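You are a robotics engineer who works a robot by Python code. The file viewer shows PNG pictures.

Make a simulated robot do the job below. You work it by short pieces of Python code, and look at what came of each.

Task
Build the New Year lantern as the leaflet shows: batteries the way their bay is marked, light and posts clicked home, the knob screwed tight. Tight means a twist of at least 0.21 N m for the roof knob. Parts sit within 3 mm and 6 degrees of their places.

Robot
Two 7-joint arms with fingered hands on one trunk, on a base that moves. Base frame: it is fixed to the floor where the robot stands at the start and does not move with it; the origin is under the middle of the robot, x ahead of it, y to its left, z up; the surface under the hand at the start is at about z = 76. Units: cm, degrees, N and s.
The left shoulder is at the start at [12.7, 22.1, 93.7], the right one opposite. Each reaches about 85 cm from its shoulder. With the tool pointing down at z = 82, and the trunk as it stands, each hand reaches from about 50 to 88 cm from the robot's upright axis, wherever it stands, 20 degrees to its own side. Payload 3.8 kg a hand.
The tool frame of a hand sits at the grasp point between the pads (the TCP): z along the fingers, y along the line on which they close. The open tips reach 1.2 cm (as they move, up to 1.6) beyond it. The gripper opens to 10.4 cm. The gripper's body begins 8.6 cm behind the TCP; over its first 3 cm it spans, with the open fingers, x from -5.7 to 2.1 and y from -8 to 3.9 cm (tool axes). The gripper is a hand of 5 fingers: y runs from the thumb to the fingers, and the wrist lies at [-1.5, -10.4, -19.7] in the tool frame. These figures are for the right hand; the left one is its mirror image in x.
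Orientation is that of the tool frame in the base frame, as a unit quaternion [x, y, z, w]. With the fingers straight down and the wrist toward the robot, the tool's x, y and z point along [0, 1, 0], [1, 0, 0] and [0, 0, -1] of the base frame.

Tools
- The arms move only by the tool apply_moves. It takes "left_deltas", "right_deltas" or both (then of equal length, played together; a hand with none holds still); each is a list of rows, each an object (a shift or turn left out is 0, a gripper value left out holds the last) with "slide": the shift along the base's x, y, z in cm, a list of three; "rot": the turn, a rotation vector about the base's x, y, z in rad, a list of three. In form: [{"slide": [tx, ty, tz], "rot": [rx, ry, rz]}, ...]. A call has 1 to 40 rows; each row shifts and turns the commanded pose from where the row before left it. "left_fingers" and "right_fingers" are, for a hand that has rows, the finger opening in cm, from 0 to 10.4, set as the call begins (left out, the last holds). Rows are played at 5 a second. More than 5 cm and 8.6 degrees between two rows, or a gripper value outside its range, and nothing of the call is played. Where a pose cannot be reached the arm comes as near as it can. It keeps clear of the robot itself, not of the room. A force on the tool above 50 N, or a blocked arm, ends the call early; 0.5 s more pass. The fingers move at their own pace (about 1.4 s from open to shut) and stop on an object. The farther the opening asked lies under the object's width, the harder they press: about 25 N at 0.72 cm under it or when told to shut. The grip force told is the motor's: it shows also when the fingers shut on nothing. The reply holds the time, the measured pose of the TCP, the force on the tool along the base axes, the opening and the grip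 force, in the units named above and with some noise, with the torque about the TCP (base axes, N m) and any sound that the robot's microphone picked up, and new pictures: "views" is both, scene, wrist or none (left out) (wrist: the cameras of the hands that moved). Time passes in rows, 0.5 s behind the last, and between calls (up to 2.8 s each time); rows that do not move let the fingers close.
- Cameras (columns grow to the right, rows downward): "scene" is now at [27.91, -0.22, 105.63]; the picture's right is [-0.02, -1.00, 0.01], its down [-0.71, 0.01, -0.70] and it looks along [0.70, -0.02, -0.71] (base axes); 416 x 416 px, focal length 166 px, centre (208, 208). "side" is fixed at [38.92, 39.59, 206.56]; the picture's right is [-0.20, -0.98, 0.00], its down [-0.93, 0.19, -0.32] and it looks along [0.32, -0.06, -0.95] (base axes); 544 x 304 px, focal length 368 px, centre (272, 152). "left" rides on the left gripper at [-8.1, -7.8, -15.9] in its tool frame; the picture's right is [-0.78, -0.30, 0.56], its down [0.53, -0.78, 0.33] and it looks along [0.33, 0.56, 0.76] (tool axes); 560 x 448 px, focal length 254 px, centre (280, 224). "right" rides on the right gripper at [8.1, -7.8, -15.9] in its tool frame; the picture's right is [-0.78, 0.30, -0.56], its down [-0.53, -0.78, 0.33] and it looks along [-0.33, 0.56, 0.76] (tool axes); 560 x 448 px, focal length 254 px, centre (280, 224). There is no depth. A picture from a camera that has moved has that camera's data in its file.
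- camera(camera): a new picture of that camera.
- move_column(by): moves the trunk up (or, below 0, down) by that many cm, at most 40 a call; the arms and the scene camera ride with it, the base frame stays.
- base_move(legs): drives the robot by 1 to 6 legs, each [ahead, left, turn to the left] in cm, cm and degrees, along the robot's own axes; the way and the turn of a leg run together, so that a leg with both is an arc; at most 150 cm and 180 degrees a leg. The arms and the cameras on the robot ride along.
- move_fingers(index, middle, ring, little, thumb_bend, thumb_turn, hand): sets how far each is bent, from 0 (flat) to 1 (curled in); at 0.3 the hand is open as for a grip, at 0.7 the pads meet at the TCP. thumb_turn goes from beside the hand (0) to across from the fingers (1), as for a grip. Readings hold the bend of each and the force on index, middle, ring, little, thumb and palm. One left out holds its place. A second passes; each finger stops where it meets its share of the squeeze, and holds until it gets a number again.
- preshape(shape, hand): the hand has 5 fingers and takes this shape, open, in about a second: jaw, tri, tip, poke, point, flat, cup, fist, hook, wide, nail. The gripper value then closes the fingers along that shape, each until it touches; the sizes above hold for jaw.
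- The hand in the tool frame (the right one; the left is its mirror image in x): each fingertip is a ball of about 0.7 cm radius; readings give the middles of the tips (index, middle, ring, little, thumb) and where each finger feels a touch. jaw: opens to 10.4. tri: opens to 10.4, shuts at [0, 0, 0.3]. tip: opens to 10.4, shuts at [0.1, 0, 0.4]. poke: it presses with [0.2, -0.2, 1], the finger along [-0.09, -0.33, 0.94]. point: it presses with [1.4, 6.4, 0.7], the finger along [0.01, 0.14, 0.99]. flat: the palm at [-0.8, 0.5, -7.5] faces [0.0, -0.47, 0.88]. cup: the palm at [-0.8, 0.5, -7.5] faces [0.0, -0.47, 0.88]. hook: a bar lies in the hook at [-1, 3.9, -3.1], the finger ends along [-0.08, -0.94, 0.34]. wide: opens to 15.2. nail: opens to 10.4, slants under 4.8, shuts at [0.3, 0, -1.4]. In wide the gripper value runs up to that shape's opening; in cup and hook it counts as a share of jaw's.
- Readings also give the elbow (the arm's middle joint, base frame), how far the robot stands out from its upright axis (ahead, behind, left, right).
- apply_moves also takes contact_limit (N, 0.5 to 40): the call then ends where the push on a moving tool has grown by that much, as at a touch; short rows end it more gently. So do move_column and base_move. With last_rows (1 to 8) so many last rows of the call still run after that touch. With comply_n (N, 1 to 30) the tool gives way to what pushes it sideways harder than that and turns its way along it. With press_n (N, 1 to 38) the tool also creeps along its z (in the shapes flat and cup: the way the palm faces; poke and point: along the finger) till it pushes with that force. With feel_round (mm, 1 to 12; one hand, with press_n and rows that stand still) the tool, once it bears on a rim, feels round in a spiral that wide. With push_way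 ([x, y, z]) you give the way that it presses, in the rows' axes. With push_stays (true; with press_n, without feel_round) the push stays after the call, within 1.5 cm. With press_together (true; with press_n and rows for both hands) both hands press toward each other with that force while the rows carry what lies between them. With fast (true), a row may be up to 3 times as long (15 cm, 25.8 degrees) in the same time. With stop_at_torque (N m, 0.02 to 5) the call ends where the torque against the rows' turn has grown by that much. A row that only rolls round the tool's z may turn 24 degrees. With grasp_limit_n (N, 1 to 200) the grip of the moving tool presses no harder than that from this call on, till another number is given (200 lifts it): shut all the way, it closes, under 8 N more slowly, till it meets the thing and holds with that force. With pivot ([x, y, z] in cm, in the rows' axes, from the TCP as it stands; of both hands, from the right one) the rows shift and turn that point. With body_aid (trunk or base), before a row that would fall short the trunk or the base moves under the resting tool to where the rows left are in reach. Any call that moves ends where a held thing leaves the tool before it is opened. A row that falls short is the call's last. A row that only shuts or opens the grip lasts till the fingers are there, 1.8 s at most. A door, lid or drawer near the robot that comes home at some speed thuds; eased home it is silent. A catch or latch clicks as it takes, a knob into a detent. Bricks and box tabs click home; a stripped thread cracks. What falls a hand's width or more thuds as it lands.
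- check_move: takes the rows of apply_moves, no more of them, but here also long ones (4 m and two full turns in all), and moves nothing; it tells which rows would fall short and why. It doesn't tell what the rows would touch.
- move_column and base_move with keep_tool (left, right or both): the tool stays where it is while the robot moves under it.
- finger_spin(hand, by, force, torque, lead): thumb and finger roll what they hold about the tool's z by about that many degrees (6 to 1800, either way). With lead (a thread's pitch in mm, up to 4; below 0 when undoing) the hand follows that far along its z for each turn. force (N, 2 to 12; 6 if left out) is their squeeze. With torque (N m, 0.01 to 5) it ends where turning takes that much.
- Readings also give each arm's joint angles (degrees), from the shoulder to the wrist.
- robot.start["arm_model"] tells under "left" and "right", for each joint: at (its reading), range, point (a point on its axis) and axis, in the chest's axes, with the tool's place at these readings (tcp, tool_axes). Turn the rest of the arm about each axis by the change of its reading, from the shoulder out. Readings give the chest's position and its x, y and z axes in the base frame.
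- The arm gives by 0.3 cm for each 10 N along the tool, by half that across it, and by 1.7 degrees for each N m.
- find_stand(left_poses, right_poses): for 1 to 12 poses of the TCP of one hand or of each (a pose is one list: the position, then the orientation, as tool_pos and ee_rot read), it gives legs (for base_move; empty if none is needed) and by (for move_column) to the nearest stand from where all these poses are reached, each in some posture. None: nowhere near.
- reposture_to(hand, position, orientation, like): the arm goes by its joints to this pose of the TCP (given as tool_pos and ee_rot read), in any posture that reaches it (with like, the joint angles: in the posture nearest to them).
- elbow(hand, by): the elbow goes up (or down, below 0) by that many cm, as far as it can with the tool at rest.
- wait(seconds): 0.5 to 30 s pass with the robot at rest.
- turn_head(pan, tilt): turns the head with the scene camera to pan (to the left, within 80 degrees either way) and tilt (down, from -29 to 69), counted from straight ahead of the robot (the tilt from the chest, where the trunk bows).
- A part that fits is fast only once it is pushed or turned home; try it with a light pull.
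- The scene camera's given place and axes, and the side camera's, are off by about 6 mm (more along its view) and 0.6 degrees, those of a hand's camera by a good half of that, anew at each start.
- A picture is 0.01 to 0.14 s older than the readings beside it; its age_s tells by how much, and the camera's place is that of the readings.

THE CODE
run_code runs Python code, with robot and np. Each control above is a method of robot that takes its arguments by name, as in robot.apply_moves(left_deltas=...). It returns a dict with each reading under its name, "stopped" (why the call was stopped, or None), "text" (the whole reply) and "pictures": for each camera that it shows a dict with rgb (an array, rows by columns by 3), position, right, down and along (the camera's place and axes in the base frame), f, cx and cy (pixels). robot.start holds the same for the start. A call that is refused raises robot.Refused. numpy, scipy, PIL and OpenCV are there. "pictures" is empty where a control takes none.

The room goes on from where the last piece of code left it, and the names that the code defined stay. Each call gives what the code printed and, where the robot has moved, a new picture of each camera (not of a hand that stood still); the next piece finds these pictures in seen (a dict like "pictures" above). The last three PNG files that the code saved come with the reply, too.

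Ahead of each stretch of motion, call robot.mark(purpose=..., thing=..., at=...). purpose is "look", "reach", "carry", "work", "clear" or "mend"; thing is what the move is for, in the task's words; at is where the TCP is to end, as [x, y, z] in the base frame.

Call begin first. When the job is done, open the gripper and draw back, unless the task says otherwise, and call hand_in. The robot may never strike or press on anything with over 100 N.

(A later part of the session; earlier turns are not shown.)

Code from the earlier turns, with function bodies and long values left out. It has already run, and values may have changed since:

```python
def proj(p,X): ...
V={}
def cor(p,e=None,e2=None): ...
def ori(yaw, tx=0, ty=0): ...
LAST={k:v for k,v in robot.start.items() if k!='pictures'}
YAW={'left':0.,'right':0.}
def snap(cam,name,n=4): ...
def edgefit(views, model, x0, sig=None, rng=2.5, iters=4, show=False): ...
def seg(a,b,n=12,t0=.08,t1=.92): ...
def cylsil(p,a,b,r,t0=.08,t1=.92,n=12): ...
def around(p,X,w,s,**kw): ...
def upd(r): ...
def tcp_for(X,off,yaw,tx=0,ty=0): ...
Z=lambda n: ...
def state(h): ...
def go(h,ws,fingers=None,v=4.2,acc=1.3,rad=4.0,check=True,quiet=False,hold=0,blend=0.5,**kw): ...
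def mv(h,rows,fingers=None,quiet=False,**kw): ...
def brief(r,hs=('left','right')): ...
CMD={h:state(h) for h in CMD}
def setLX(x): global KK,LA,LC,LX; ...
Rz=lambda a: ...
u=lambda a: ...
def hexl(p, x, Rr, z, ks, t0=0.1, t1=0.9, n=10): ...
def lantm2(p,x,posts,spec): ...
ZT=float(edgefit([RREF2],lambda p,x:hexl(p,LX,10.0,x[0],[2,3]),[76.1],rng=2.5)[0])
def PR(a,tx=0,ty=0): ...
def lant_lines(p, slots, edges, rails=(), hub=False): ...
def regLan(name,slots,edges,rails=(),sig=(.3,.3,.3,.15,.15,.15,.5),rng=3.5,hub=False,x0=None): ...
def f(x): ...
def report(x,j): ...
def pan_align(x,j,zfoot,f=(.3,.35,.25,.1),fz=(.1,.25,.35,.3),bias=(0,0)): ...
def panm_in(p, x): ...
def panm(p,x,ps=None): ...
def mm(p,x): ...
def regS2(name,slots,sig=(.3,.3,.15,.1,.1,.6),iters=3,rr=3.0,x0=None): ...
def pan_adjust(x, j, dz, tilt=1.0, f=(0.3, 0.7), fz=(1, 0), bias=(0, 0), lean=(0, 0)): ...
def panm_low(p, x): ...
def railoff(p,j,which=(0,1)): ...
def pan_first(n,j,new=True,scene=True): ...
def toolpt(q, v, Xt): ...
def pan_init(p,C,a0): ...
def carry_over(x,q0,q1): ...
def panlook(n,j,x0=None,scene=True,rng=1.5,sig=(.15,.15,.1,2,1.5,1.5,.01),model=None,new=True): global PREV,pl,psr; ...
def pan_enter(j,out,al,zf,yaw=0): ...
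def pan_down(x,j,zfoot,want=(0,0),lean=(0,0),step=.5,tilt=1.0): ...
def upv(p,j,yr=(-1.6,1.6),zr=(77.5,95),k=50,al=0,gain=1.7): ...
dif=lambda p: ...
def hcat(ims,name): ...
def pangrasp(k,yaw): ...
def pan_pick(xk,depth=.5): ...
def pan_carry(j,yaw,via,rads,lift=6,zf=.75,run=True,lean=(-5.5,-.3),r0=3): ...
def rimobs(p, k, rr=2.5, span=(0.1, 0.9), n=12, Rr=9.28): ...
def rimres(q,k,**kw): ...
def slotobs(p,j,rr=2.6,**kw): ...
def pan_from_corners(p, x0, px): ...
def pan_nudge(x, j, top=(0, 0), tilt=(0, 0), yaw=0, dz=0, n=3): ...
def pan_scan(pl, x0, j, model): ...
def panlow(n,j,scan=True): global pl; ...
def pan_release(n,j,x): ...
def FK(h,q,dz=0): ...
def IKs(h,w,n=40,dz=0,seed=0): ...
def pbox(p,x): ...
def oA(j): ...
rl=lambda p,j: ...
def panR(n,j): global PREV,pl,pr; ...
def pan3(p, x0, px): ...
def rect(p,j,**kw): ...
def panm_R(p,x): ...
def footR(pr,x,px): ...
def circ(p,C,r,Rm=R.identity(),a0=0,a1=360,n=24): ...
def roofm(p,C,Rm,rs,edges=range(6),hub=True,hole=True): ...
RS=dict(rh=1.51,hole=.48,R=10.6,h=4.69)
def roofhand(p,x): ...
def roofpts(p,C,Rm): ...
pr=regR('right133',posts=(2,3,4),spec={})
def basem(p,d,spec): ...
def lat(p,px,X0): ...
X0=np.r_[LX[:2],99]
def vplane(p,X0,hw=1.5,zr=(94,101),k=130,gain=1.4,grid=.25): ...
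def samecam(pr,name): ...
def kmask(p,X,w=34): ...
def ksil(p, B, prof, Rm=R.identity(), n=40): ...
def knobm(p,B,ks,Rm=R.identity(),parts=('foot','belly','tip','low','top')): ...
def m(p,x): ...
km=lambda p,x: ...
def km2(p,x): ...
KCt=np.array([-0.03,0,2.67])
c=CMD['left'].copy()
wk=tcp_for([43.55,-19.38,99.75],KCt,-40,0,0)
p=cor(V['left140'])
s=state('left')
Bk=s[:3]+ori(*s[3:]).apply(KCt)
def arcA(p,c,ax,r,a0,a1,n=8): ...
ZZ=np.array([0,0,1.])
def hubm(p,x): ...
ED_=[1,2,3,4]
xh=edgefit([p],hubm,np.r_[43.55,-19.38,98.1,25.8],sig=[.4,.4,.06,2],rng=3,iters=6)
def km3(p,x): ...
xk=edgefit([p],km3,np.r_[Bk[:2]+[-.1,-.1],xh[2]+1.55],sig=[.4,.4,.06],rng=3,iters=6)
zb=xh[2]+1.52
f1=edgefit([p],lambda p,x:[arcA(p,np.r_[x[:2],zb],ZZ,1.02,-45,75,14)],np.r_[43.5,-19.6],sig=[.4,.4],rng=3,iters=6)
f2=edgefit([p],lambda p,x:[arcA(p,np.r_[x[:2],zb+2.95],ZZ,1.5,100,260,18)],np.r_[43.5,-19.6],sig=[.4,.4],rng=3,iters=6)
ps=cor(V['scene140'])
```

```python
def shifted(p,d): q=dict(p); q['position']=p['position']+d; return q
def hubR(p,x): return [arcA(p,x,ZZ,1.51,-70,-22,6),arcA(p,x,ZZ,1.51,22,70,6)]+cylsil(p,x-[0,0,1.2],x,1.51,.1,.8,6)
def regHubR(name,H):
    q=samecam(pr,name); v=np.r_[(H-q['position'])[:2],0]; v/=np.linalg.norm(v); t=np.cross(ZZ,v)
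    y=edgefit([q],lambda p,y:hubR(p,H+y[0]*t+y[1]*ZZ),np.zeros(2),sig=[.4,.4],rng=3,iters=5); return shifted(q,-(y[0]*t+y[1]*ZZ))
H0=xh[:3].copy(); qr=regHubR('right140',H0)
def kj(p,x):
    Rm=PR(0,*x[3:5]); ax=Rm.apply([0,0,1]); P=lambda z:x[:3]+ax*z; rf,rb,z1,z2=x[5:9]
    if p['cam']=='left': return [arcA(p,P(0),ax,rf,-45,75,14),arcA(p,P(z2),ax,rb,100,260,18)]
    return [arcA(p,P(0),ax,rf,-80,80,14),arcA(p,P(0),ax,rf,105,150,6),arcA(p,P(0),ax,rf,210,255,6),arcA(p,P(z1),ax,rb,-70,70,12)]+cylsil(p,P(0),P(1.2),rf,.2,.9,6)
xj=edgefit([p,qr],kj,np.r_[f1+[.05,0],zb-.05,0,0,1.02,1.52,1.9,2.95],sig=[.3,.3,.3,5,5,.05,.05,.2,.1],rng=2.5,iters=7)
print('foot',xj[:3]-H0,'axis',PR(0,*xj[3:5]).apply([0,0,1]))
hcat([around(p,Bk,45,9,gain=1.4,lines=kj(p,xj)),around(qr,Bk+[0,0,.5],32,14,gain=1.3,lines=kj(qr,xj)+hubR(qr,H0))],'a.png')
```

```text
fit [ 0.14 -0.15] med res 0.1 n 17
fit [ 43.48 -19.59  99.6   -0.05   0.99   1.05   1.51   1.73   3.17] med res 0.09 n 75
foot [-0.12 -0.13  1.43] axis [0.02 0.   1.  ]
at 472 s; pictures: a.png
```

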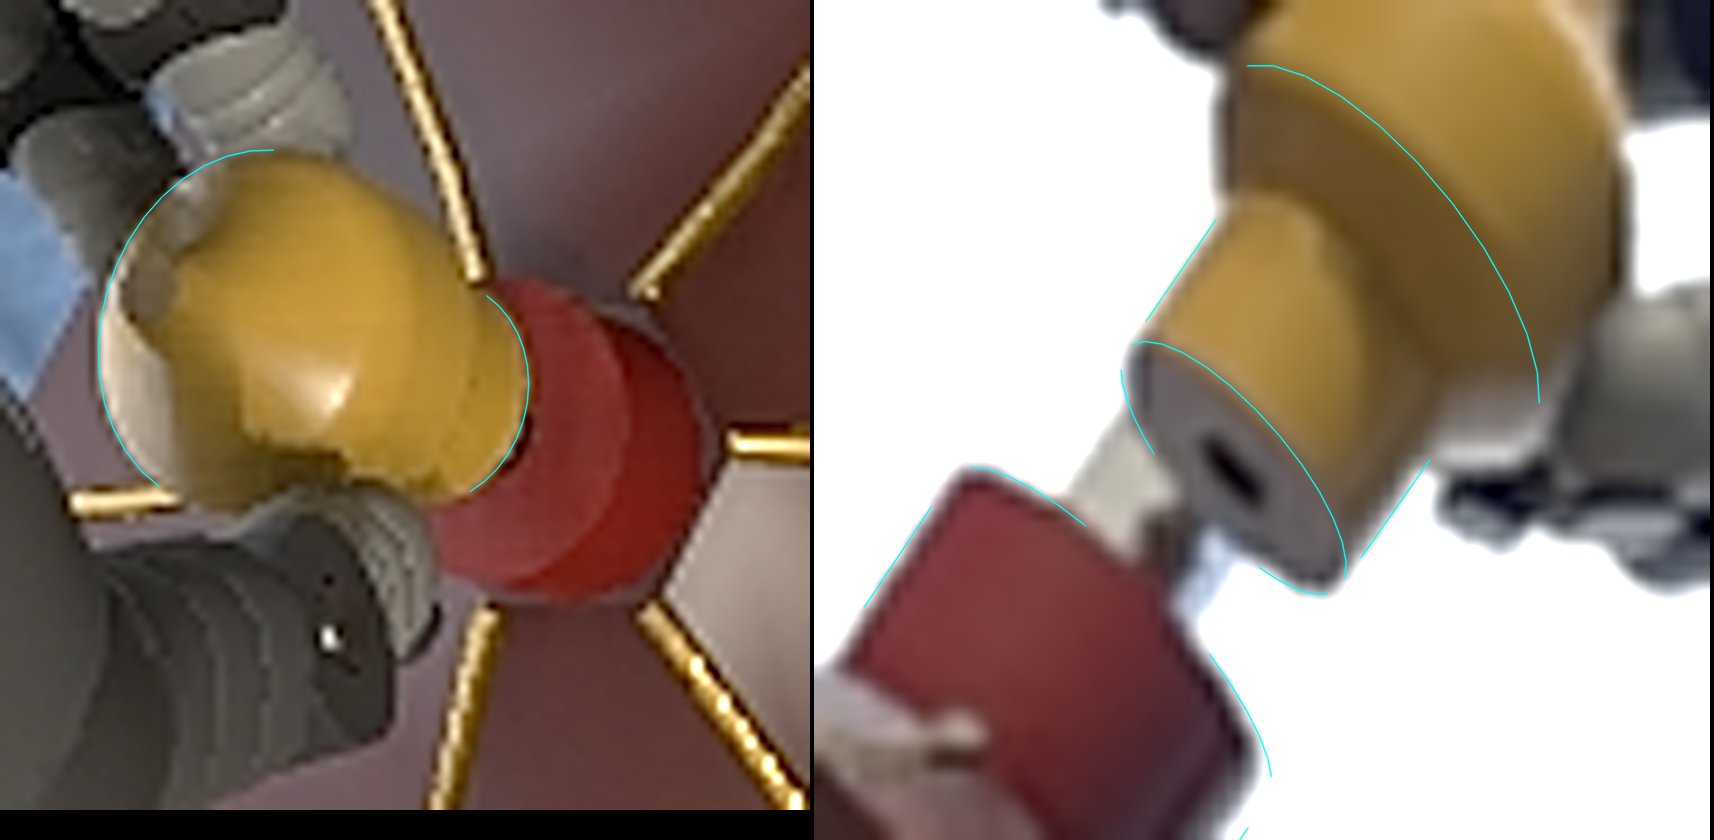

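```python
r=mv('left',[[.09,.09,-.1],[.08,.08,-.1]]+Z(2),contact_limit=2.0)
def knoblook(n,x0=None,show=True):
    global xh,xj,qr,p
    for cam in ('left','right','scene'): snap(cam,f'{cam}{n}')
    p=cor(V[f'left{n}']); xh=edgefit([p],hubm,xh,sig=[.4,.4,.06,2],rng=3,iters=6); H0=xh[:3].copy()
    q=samecam(pr,f'right{n}'); v=np.r_[(H0-q['position'])[:2],0]; v/=np.linalg.norm(v); t=np.cross(ZZ,v)
    qr=shifted(q,H0-HR)
    s=state('left'); x0=np.r_[s[:3]+ori(*s[3:]).apply(KCt),xj[3:5]]
    xj=np.r_[edgefit([p,qr],lambda p,x:kj(p,np.r_[x,KP]),x0,sig=[.3,.3,.3,3,3],rng=2.5,iters=7),KP]; print('foot',xj[:3]-H0)
    hcat([around(p,xj[:3],40,10,gain=1.4,lines=kj(p,xj)+hubm(p,xh)),vplane(q,X0,hw=3,zr=(96,105),k=90),vplane(cor(V[f'scene{n}']),X0,hw=2.6,zr=(96,105),k=90,gain=1.1)],'a.png')
KP=xj[5:9].copy(); s0=V['left140']['st']['left']; KCt=ori(*s0[3:]).inv().apply(xj[:3]-s0[:3]); print(KCt)
v=np.r_[(X0-pr['position'])[:2],0]; v/=np.linalg.norm(v); HR=H0+(pr['position']-qr['position'])+.07*np.cross(ZZ,v); print(HR)
knoblook(141)
```

```text
left [ 43.82 -19.2  102.09 -40.03   0.13   0.04] F [-0.1, 0.4, 0.5] mean [0.22, 0.18, 0.04] T [-0.03, 0.0, 0.03] w 2.51 g 12.4 ff [4.9, 5.8, 0.0, 0.0, 9.9, 0.1] 
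   q [104.6, 33.3, -71.6, 114.0, 62.7, -103.1, 78.8] elb [54.24, 14.57, 111.88] touch [[-0.61, 1.54, 0.35], [0.62, 1.41, 0.37], None, None, [-0.06, -1.53, 0.32]]
t 472.9 stopped None 
[-0.23  0.07  2.77]
[ 43.48 -19.3   98.02]
fit [ 43.61 -19.38  98.13  26.03] med res 0.1 n 48
fit [ 43.67 -19.38  99.32  -0.44   0.48] med res 0.09 n 73
foot [ 0.07 -0.01  1.19]
at 473 s; pictures: scene, side, a.png
```

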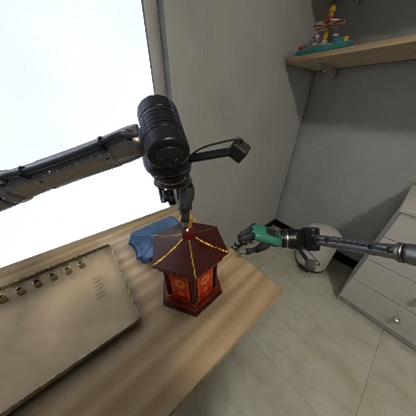

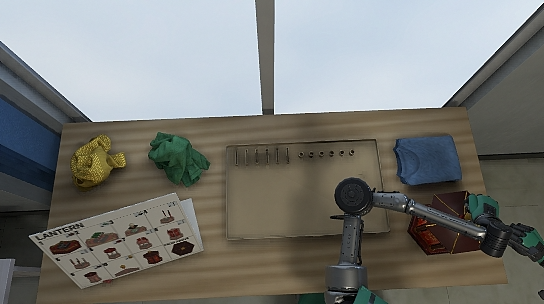

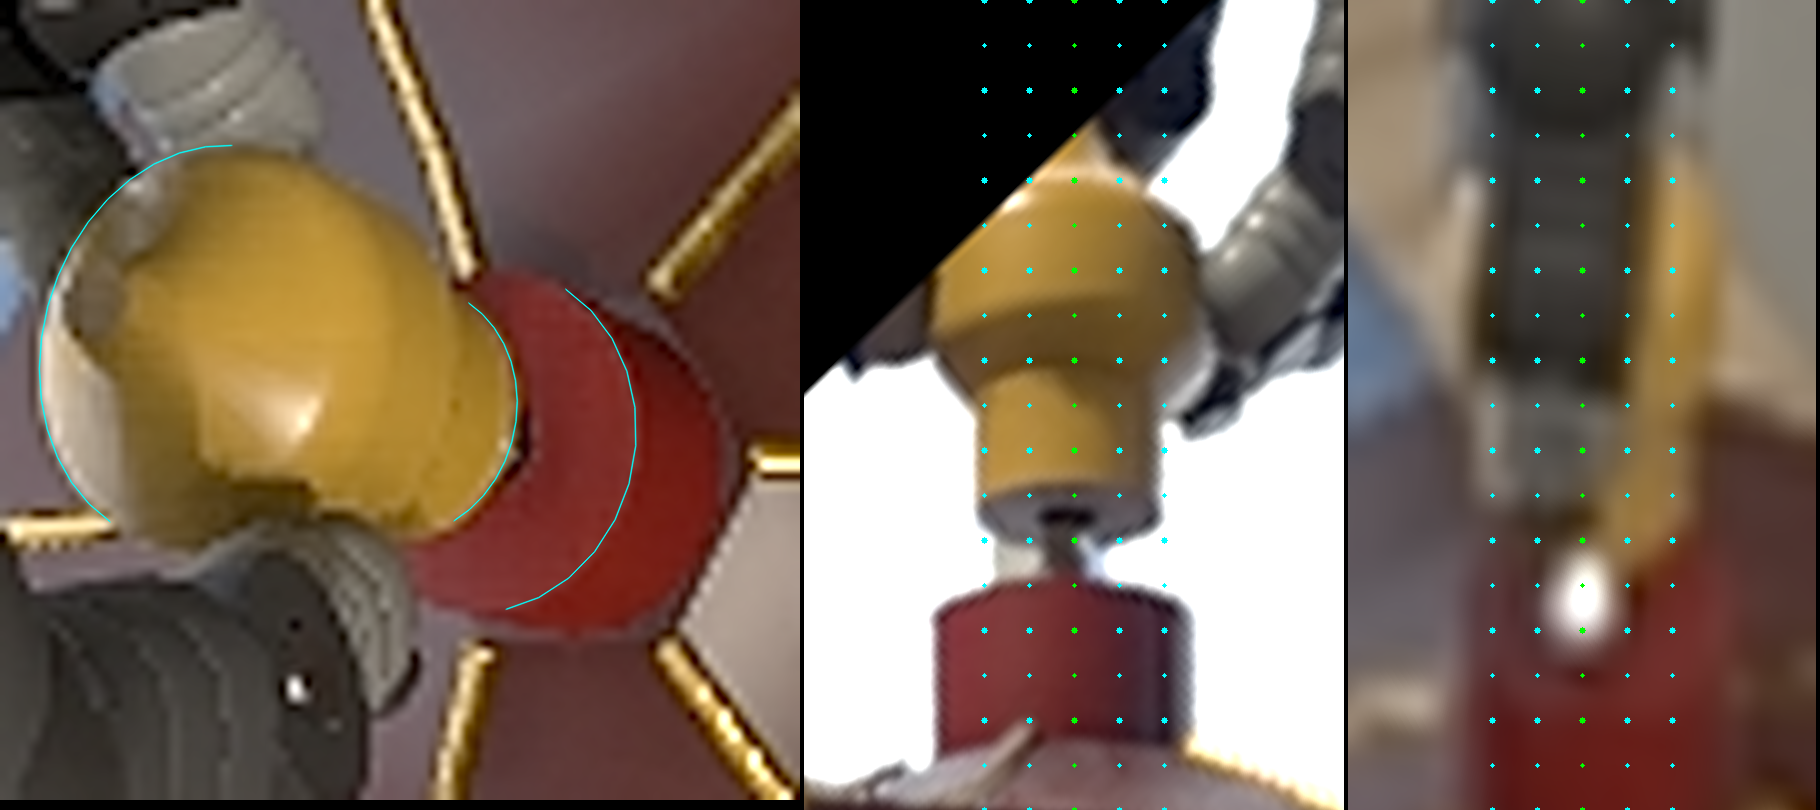

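```python
r=mv('left',[[0,0,-.1]]*10,contact_limit=2.0)
print(r.get('heard'))
knoblook(142)
```

```text
left [ 43.76 -19.14 101.33 -40.03   0.07   0.07] F [0.0, 0.8, 1.4] mean None T [-0.02, -0.04, -0.02] w 2.48 g 12.3 ff [5.0, 6.2, 0.1, 0.1, 10.3, 0.1] 
   q [103.8, 33.4, -72.1, 114.6, 61.8, -102.7, 79.2] elb [54.39, 14.61, 111.49] touch [[-0.7, 1.52, 0.44], [0.61, 1.29, 0.39], None, None, [-0.1, -1.49, 0.35]]
t 475.3 stopped stopped in row 10 (left hand): the force on the tool changed by as much as was asked; the commanded pose now lies on the row's line, as far along as the tool got 
None
fit [ 43.72 -19.31  98.11  25.97] med res 0.1 n 44
fit [ 43.73 -19.4   98.53  -2.24  -3.02] med res 0.18 n 63
foot [ 0.01 -0.09  0.42]
at 475 s; pictures: scene, left, side, a.png
```

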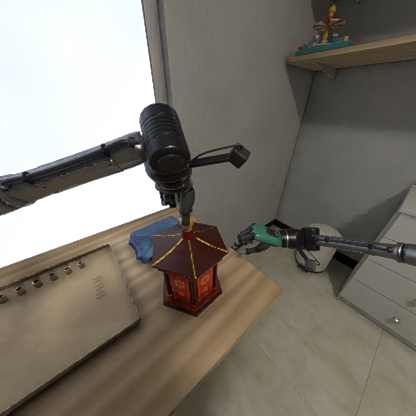

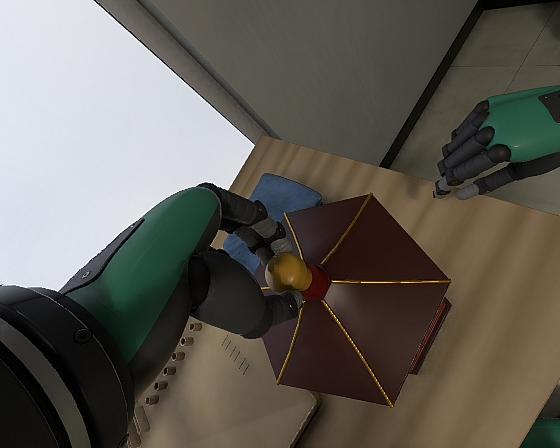

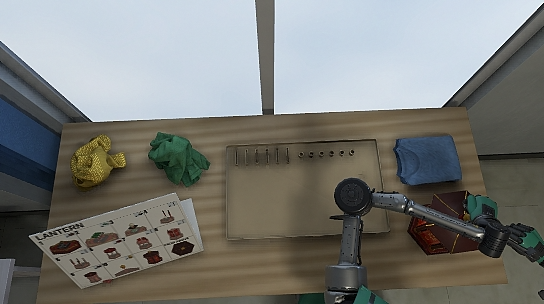

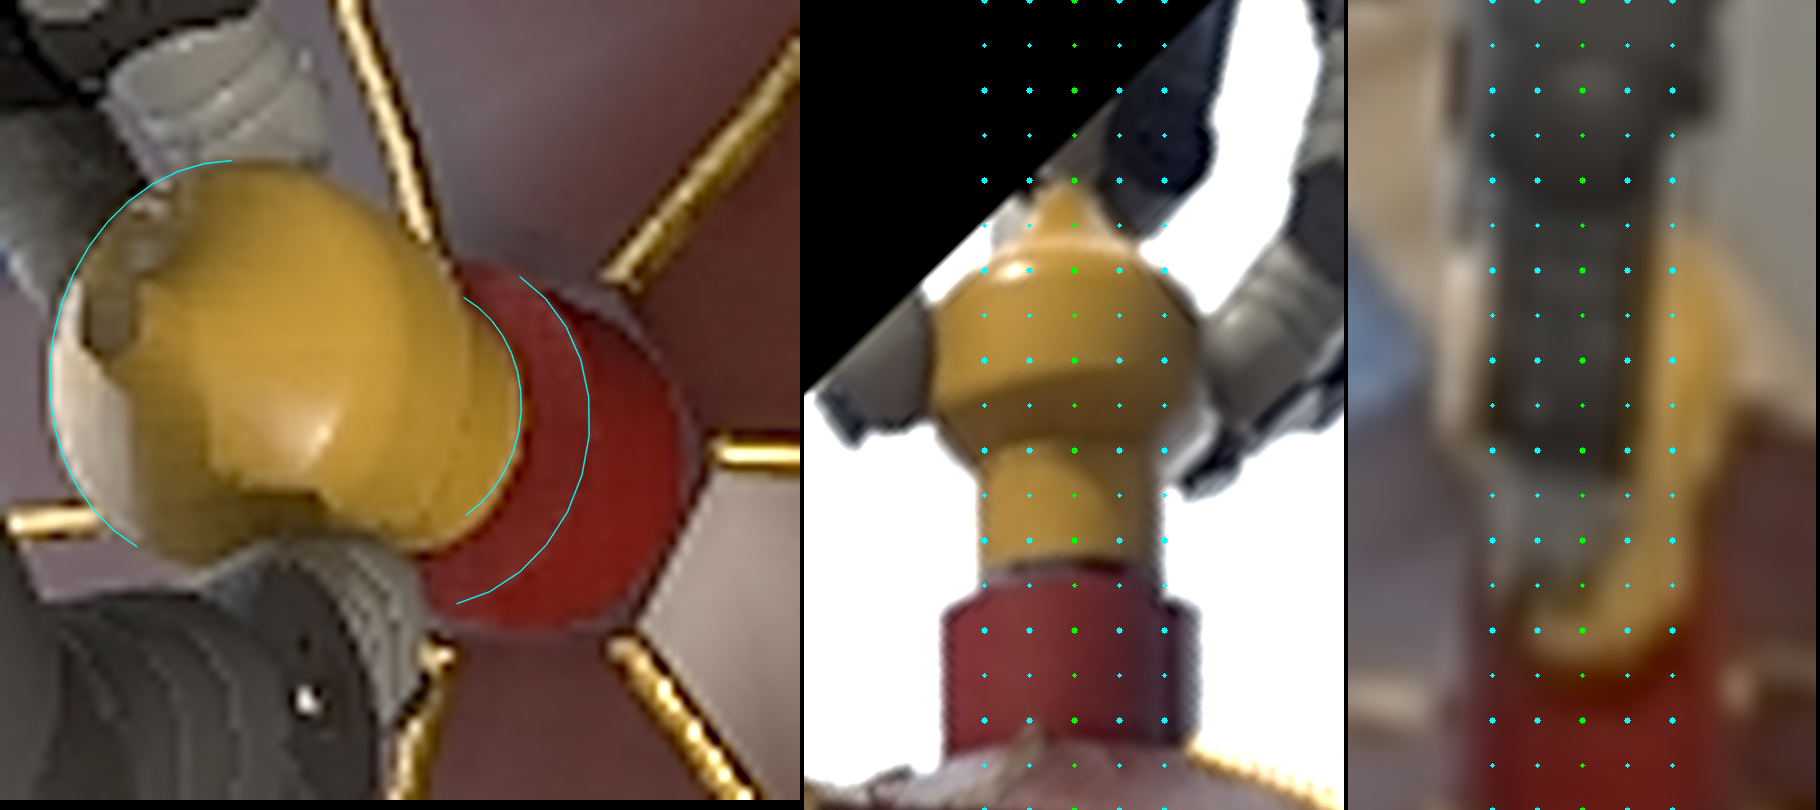

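```python
def turn(deg,step,**kw):
    s=state('left'); n=int(np.ceil(abs(deg)/step)); w=np.ones(n)
    if n>5: w[0]=.5; w[-1]=.5
    w=w/w.sum()*deg
    rows=[{'rot':[0,0,float(np.radians(a))]} for a in w]+[{'slide':[0,0,0]}]*kw.pop('hold',0)
    pv=ori(*s[3:]).apply([-.1,.01,0]); YAW['left']=s[3]+deg*(1 if kw.pop('full',True) else .5)
    r=upd(robot.apply_moves(left_deltas=rows,pivot=[float(v) for v in pv],**kw)); CMD['left']=state('left'); brief(r,('left',)); print(r.get('heard')); return r
robot.mark(purpose='work',thing='knob',at=[43.7,-19.2,101.0])
print(robot.check_move(left_deltas=[{'rot':[0,0,float(np.radians(-12))]}]*15)['text'][:200])
r=turn(-180,12,press_n=3,stop_at_torque=.1)
print(r['text'][:1500])
snap('right','right143'); snap('left','left143')
hcat([vplane(samecam(pr,n),X0,hw=3,zr=(96,105),k=90) for n in ('right142','right143')],'a.png')
```

```text
every row is in reach
left fingertips at the last pose, as now bent (base frame): [[43.0, -17.3, 101.1], [41.9, -18.7, 101.0], [42.6, -21.4, 108.0], [41.9, -22.3, 108.5], [45.4, -20.5, 101.1]]
left [  43.61  -19.5   101.29 -219.8    -0.32    0.26] F [-1.3, -1.5, 3.2] mean None T [0.01, 0.06, 0.05] w 2.26 g 11.5 ff [4.3, 6.1, 0.1, 0.1, 9.7, 0.0] 
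   q [119.7, 10.4, -101.7, 54.3, 140.1, -116.4, -122.4] elb [47.46, 5.37, 117.66] touch [[-0.84, 1.54, 0.39], [0.77, 1.37, 0.46], None, None, [0.03, -1.55, 0.32]]
t 478.8 stopped None 
None
time: 478.8
left_tool_pos: [43.63, -19.42, 101.29]
left_ee_rot: [-0.425, 0.905, 0.002, -0.003]
left_contact_force: [-1.3, -1.5, 3.2]
left_torque: [0.01, 0.06, 0.05]
left_grip_width: 2.26
left_grip_force: 11.5
left_shape: tri
left_bend: [0.61, 0.62, 1.0, 1.0, 0.61, 1.0]
left_finger forces: [4.3, 6.1, 0.1, 0.1, 9.7, 0.0]
left_fingertips: [[-1.02, 1.9, 0.46], [0.98, 1.83, 0.36], [2.46, -0.4, -6.59], [3.69, -0.55, -7.15], [0.14, -2.03, 0.3]]
left_touch: [[-0.84, 1.54, 0.39], [0.77, 1.37, 0.46], -, -, [0.03, -1.55, 0.32]]
left_joint angles: [119.7, 10.4, -101.7, 54.3, 140.1, -116.4, -122.4]
left_elbow: [47.46, 5.37, 117.66]
right_tool_pos: [37.8, -35.97, 82.9]
right_ee_rot: [0.439, 0.813, 0.336, 0.183]
right_contact_force: [0.5, -0.4, 0.0]
right_torque: [-0.01, 0.0, 0.0]
right_grip_width: 2.11
right_grip_force: 0.0
right_shape: tip
right_bend: [0.62, 0.93, 0.95, 0.96, 0.62, 1.0]
right_finger forces: [0.0, 0.1, 0.1, 0.1, 0.0, 0.0]
right_fingertips: [[-0.01, 1.65, 0.39], [-0.85, -0.4, -4.7], [-2.59, -0.82, -5.62], [-3.62, -0.85, -6.29], [-0.02, -1.64, 0.25]]
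right_joint angles: [97.1, 46.2, -118.5, 71.9, 19.5, 56.1, 57.6]
right_elbow: [-4.12, -35.61, 106.46]
left joints allow a turn about the tool's z of: [30.0, -310.0]
trunk travel left (down, up): [-17.8, 27.8]
robot x, y, heading: [5.95, 13.82, -46.5]
stands out: [67.0, 36.4, 34.0, 48.7]
chest position: [7.83, 11.63, 110.17]
chest axes: [[0.6759, -0.7087, -0.2021], [0.7237, 0.6902, 0.0002], [0.1393, -0.1464, 0.9794]]
head pan, ti
at 479 s; pictures: scene, left, side, a.png
```

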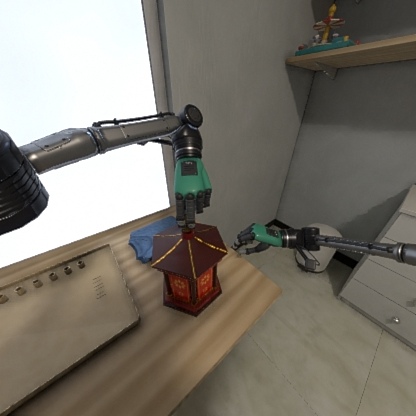

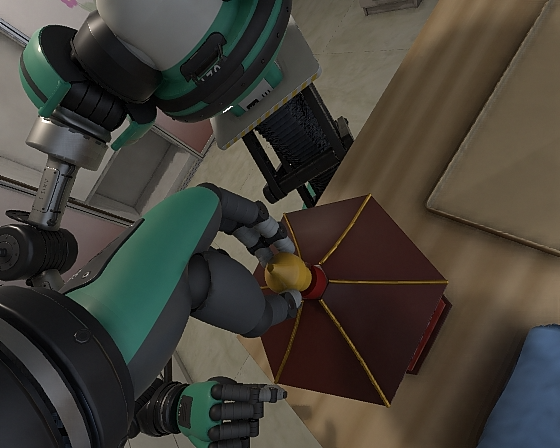

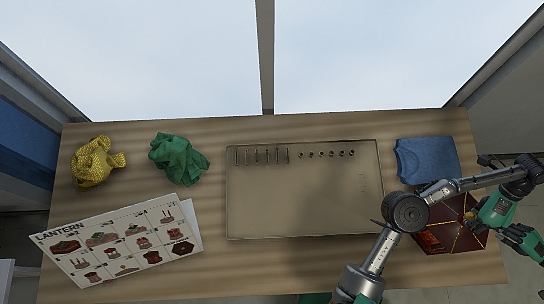

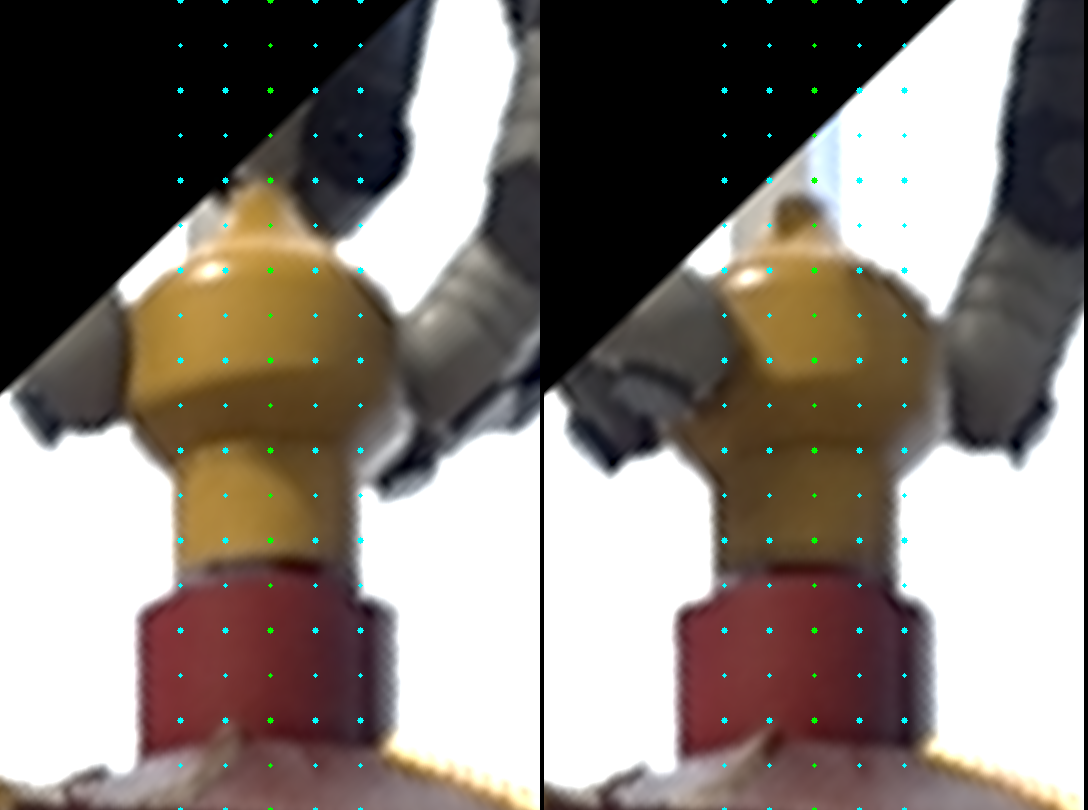

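```python
robot.mark(purpose='reach',thing='knob',at=[43.7,-19.3,101.3])
mv('left',Z(3),fingers=4.8,quiet=True); CMD['left']=state('left'); print(CMD['left'])
c=CMD['left'].copy(); w=np.r_[43.68,-19.3,105.2,-90,0,0]
r=go('left',[np.r_[c[:2],104.5,c[3]+45,0,0],w],rad=[1],v=4.4,acc=1.5,hold=0,blend=0)
r=upd(robot.preshape(shape='tip',hand='left')); print(LAST['left_fingertips'])
for cam in ('left','right','scene'): snap(cam,cam+'144')
p=cor(V['left144']); ED_=[0,1,2,3]
xh=edgefit([p],hubm,np.r_[43.65,-19.35,98.12,26],sig=[.4,.4,.06,2],rng=3,iters=6)
hcat([around(p,xh[:3],150,3,gain=1.4,lines=hubm(p,xh)+km2(p,np.r_[xh[:3]+[0,0,.35],0,0])),vplane(samecam(pr,'right144'),X0,hw=3,zr=(96,105),k=90)],'a.png')
```

```text
[  43.71  -19.47  101.3  -219.75   -0.22    0.11]
err [ 0.    0.1  -0.03 -0.04  0.23  0.  ]
left [ 43.68 -19.2  105.17 -90.04   0.23   0.  ] F [-0.2, -0.3, 0.9] mean None T [0.01, 0.0, -0.05] w 4.79 g 0.0 ff [0.0, 0.1, 0.0, 0.0, 0.1, 0.0] 
   q [148.5, 41.9, -116.6, 109.2, 112.6, -51.2, 18.6] elb [51.27, 23.71, 125.23] touch None
t 485.1 stopped None 
[[0.01, 5.84, 0.2], [0.93, -0.28, -4.4], [2.53, -0.65, -5.63], [3.74, -0.75, -6.17], [-0.01, -5.83, 0.19]]
fit [ 43.62 -19.38  98.03  25.77] med res 0.09 n 41
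at 486 s; pictures: scene, left, side, a.png
```

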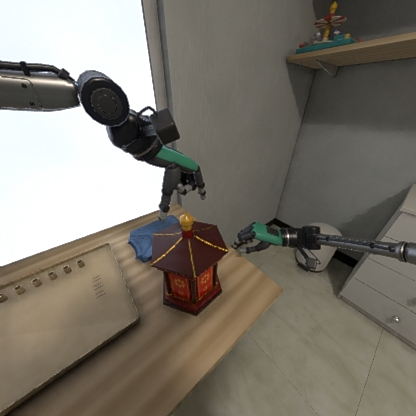

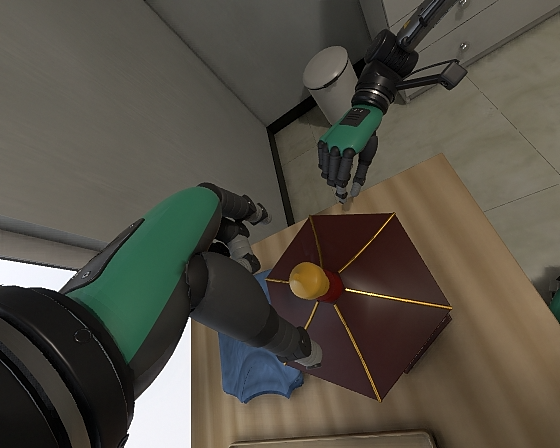

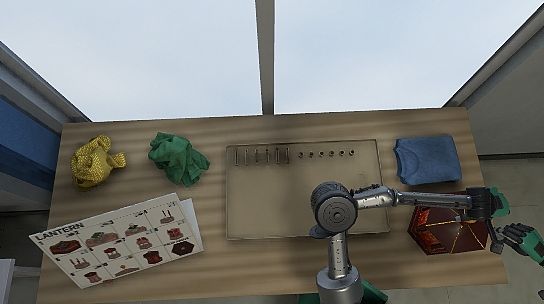

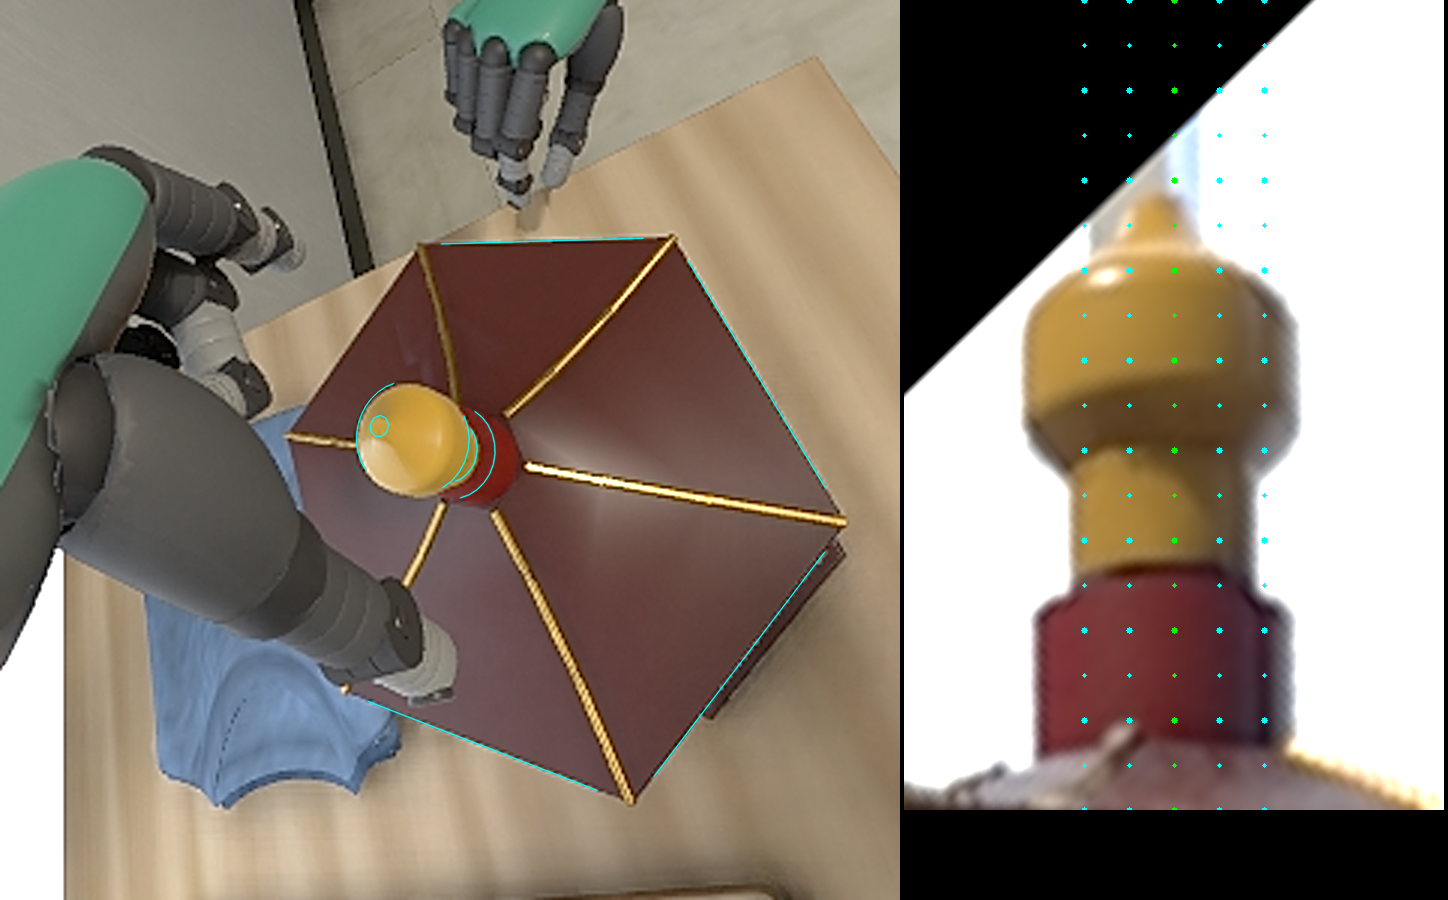

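```python
CMD['left']=state('left'); tgt=np.r_[43.74,-19.38,101.2,-90,0,0]
r=go('left',[tgt+[0,0,1.5,0,0,0],tgt],fingers=4.2,v=1.3,acc=.6,rad=1,hold=2,blend=0,contact_limit=3)
for cam in ('left','right'): snap(cam,cam+'145')
p=cor(V['left145']); xh=edgefit([p],hubm,xh,sig=[.4,.4,.06,2],rng=3,iters=6); s=state('left'); print(ori(*s[3:]).inv().apply(xh[:3]+[0,0,2.8]-s[:3]),LAST['left_fingertips'])
hcat([around(p,xh[:3],50,8,gain=1.4,lines=hubm(p,xh)+km2(p,np.r_[xh[:3]+[0,0,.35],0,0])),vplane(samecam(pr,'right145'),X0,hw=4,zr=(96,105),k=90)],'a.png')
```

```text
err [ 0.03  0.01 -0.02 -0.22 -0.09 -0.3 ]
left [ 43.77 -19.37 101.18 -90.22  -0.09  -0.3 ] F [-0.5, 0.6, 0.4] mean [0.08, -0.41, -0.02] T [0.02, -0.02, 0.0] w 4.26 g 0.0 ff [0.1, 0.1, 0.0, 0.1, 0.1, 0.0] 
   q [145.2, 42.5, -118.9, 112.1, 107.0, -46.5, 21.4] elb [51.69, 23.57, 123.93] touch None
t 488.3 stopped None 
fit [ 43.71 -19.4   98.18  25.78] med res 0.1 n 38
[-0.05  0.03  0.21] [[-0.05, 2.78, 0.45], [0.94, -0.42, -4.77], [2.5, -0.68, -5.54], [3.62, -0.81, -6.09], [0.01, -2.89, 0.26]]
at 488 s; pictures: scene, left, side, a.png
```

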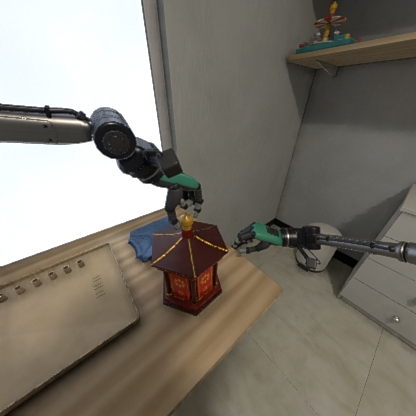

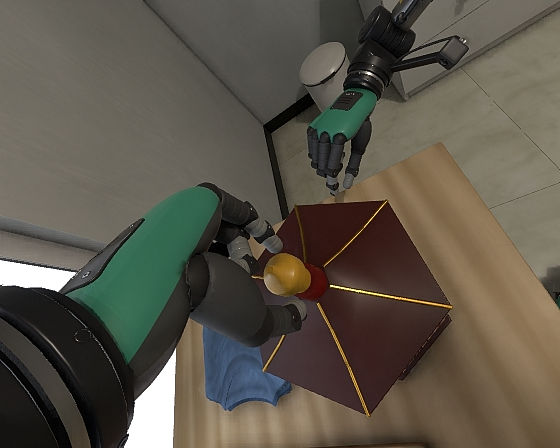

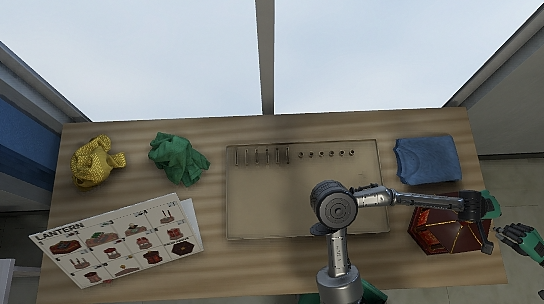

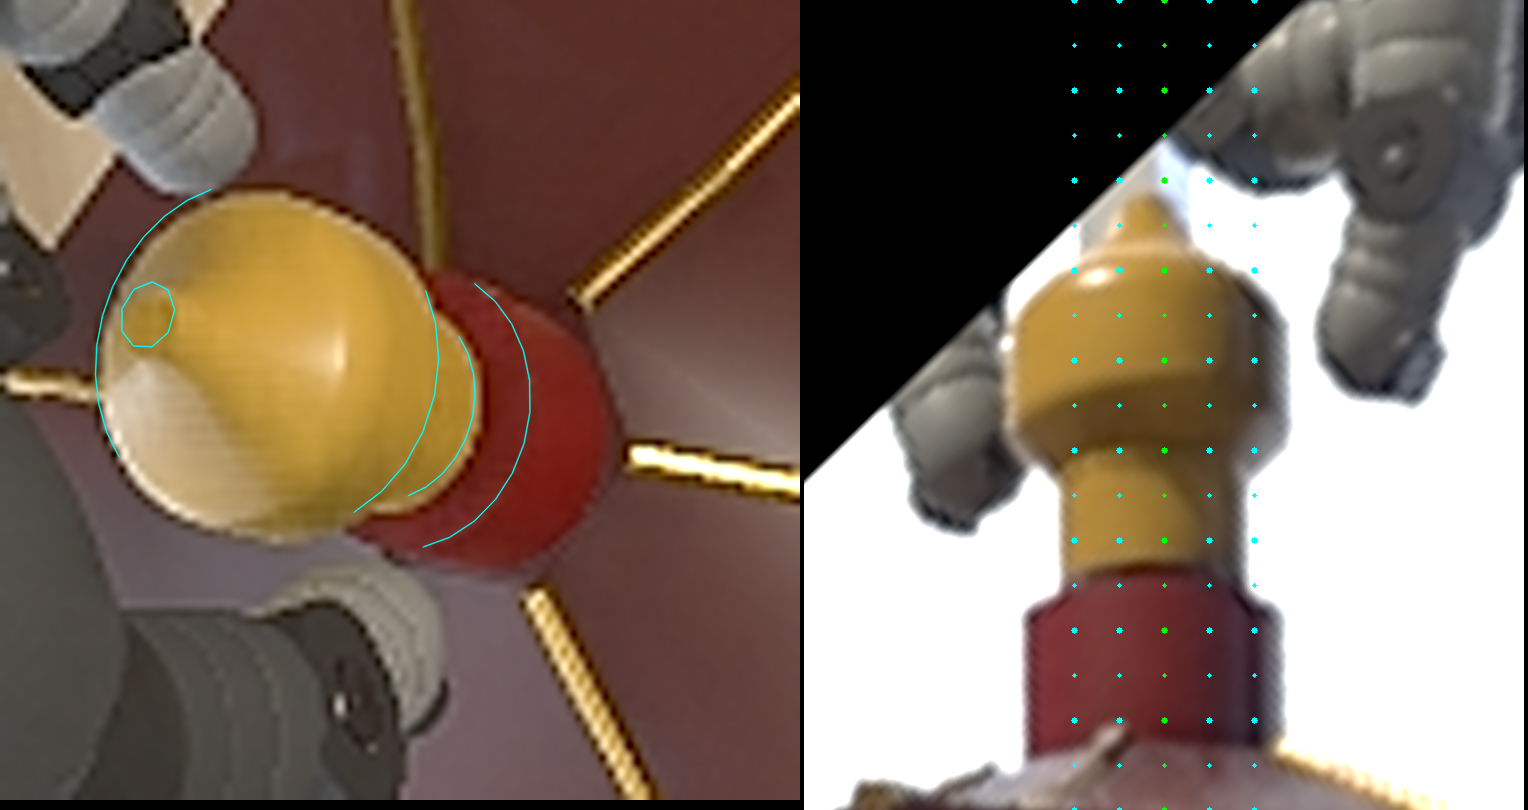

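```python
robot.mark(purpose='work',thing='knob',at=[43.75,-19.38,100.85])
r=upd(robot.finger_spin(hand='left',by=1200,force=7,torque=0.1,lead=1.2))
print(r['stopped']); print([ (k,r[k]) for k in r if k not in ('text','pictures') and not k.startswith('right') and k not in ('chest axes','chest position','stands out','arm_model')])
for cam in ('left','right'): snap(cam,cam+'146')
hcat([vplane(samecam(pr,n),X0,hw=3,zr=(96,105),k=90) for n in ('right145','right146')],'a.png')
```

```text
the twist at the wrist rose to the torque asked for
[('stopped', 'the twist at the wrist rose to the torque asked for'), ('time', 536.3), ('left_tool_pos', [43.84, -19.36, 100.89]), ('left_ee_rot', [1.0, -0.002, -0.003, 0.001]), ('left_contact_force', [-0.5, 0.3, -0.2]), ('left_mean force', [0.31, -0.15, -0.07]), ('left_torque', [0.01, 0.0, 0.04]), ('left_grip_width', 3.2), ('left_grip_force', 0.1), ('left_shape', 'tip'), ('left_bend', [0.58, 0.95, 0.97, 0.99, 0.59, 1.0]), ('left_finger forces', [0.0, 0.0, 0.1, 0.0, 0.0, 0.0]), ('left_fingertips', [[-1.13, 2.16, 0.37], [0.79, -0.43, -5.01], [2.45, -0.81, -5.87], [3.54, -0.72, -6.49], [1.16, -2.39, 0.36]]), ('left_joint angles', [145.0, 42.5, -119.1, 112.3, 106.6, -46.2, 21.7]), ('left_elbow', [51.9, 23.18, 124.07]), ('trunk travel left (down, up)', [-17.6, 28.1]), ('robot x, y, heading', [5.96, 13.82, -46.5]), ('head pan, tilt', [-1.3, 20.7]), ('fingers rolled', 909.0), ('strokes', 23)]
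at 536 s; pictures: scene, left, side, a.png
```

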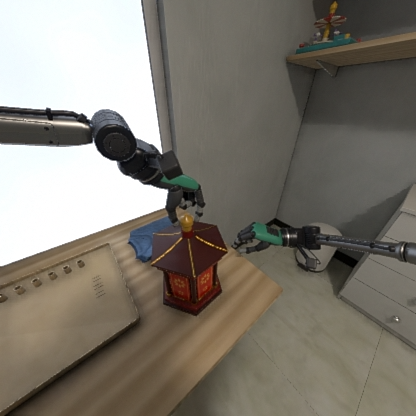

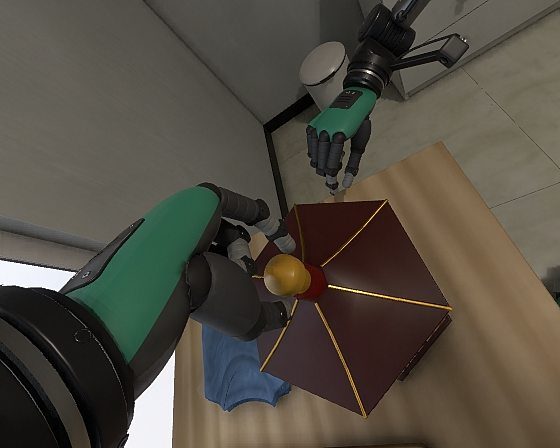

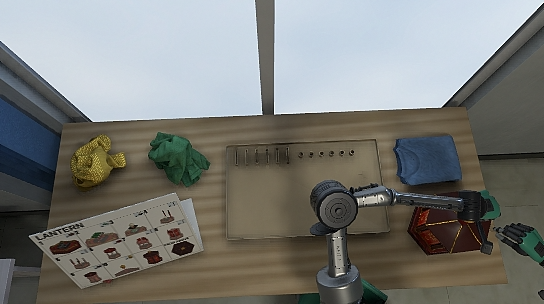

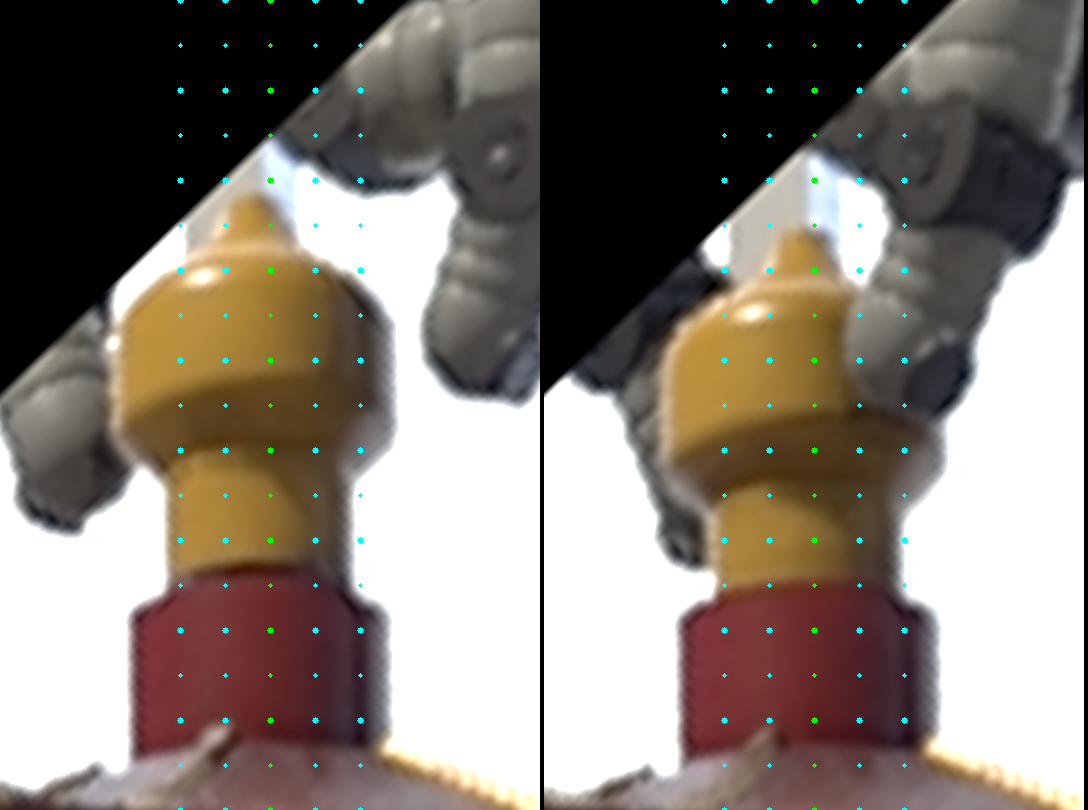

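```python
p=cor(V['left146']); xh=edgefit([p],hubm,xh,sig=[.4,.4,.06,2],rng=3,iters=6)
def basechk(name):
    q=samecam(pr,name); return edgefit([q],lambda p,d:hexl(p,[LX[0]+d[0],LX[1]+d[1],LX[2]+d[2]],10.0,ZT,[2,3],.08,.92,16)+lantm2(p,np.array([LX[0]+d[0],LX[1]+d[1],LX[2]+d[2]]),(2,3,4),{}),np.zeros(3),sig=[.3,.3,2],rng=3)
for n in ('right133','right142','right146'): basechk(n)
s=state('left'); print(ori(*s[3:]).inv().apply(xh[:3]+[0,0,2.45]-s[:3]))
robot.mark(purpose='work',thing='knob',at=[43.8,-19.38,100.8])
CMD['left']=s.copy()
r=mv('left',Z(2),fingers=4.2,quiet=True); print(LAST['left_fingertips'])
r=mv('left',Z(5),fingers=0,grasp_limit_n=25); print(LAST['left_fingertips'])
```

```text
fit [ 43.77 -19.34  98.08  25.3 ] med res 0.09 n 40
fit [-0.   -0.02 -0.16] med res 0.22 n 96
fit [ 0.01 -0.06 -0.16] med res 0.19 n 92
fit [-0.01 -0.04 -0.21] med res 0.24 n 97
[-0.01  0.02  0.34]
[[0.08, 2.81, 0.37], [0.85, -0.4, -4.75], [2.46, -0.74, -5.54], [3.66, -0.78, -6.22], [0.01, -2.92, 0.3]]
left [ 43.77 -19.31 100.88 -90.17  -0.11  -0.31] F [0.4, 0.9, -0.4] mean [-0.04, 0.0, 0.07] T [0.01, 0.01, 0.04] w 2.32 g 24.7 ff [22.6, 0.0, 0.0, 0.0, 22.6, 0.0] 
   q [145.0, 42.5, -119.1, 112.3, 106.6, -46.2, 21.7] elb [51.9, 23.18, 124.07] touch [[0.0, 1.39, 0.44], None, None, None, [0.02, -1.67, 0.31]]
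t 539.2 stopped None 
[[0.03, 1.76, 0.4], [0.82, -0.37, -5.75], [2.51, -0.54, -6.43], [3.57, -0.62, -6.87], [0.09, -2.06, 0.29]]
at 539 s; pictures: scene, left, side
```

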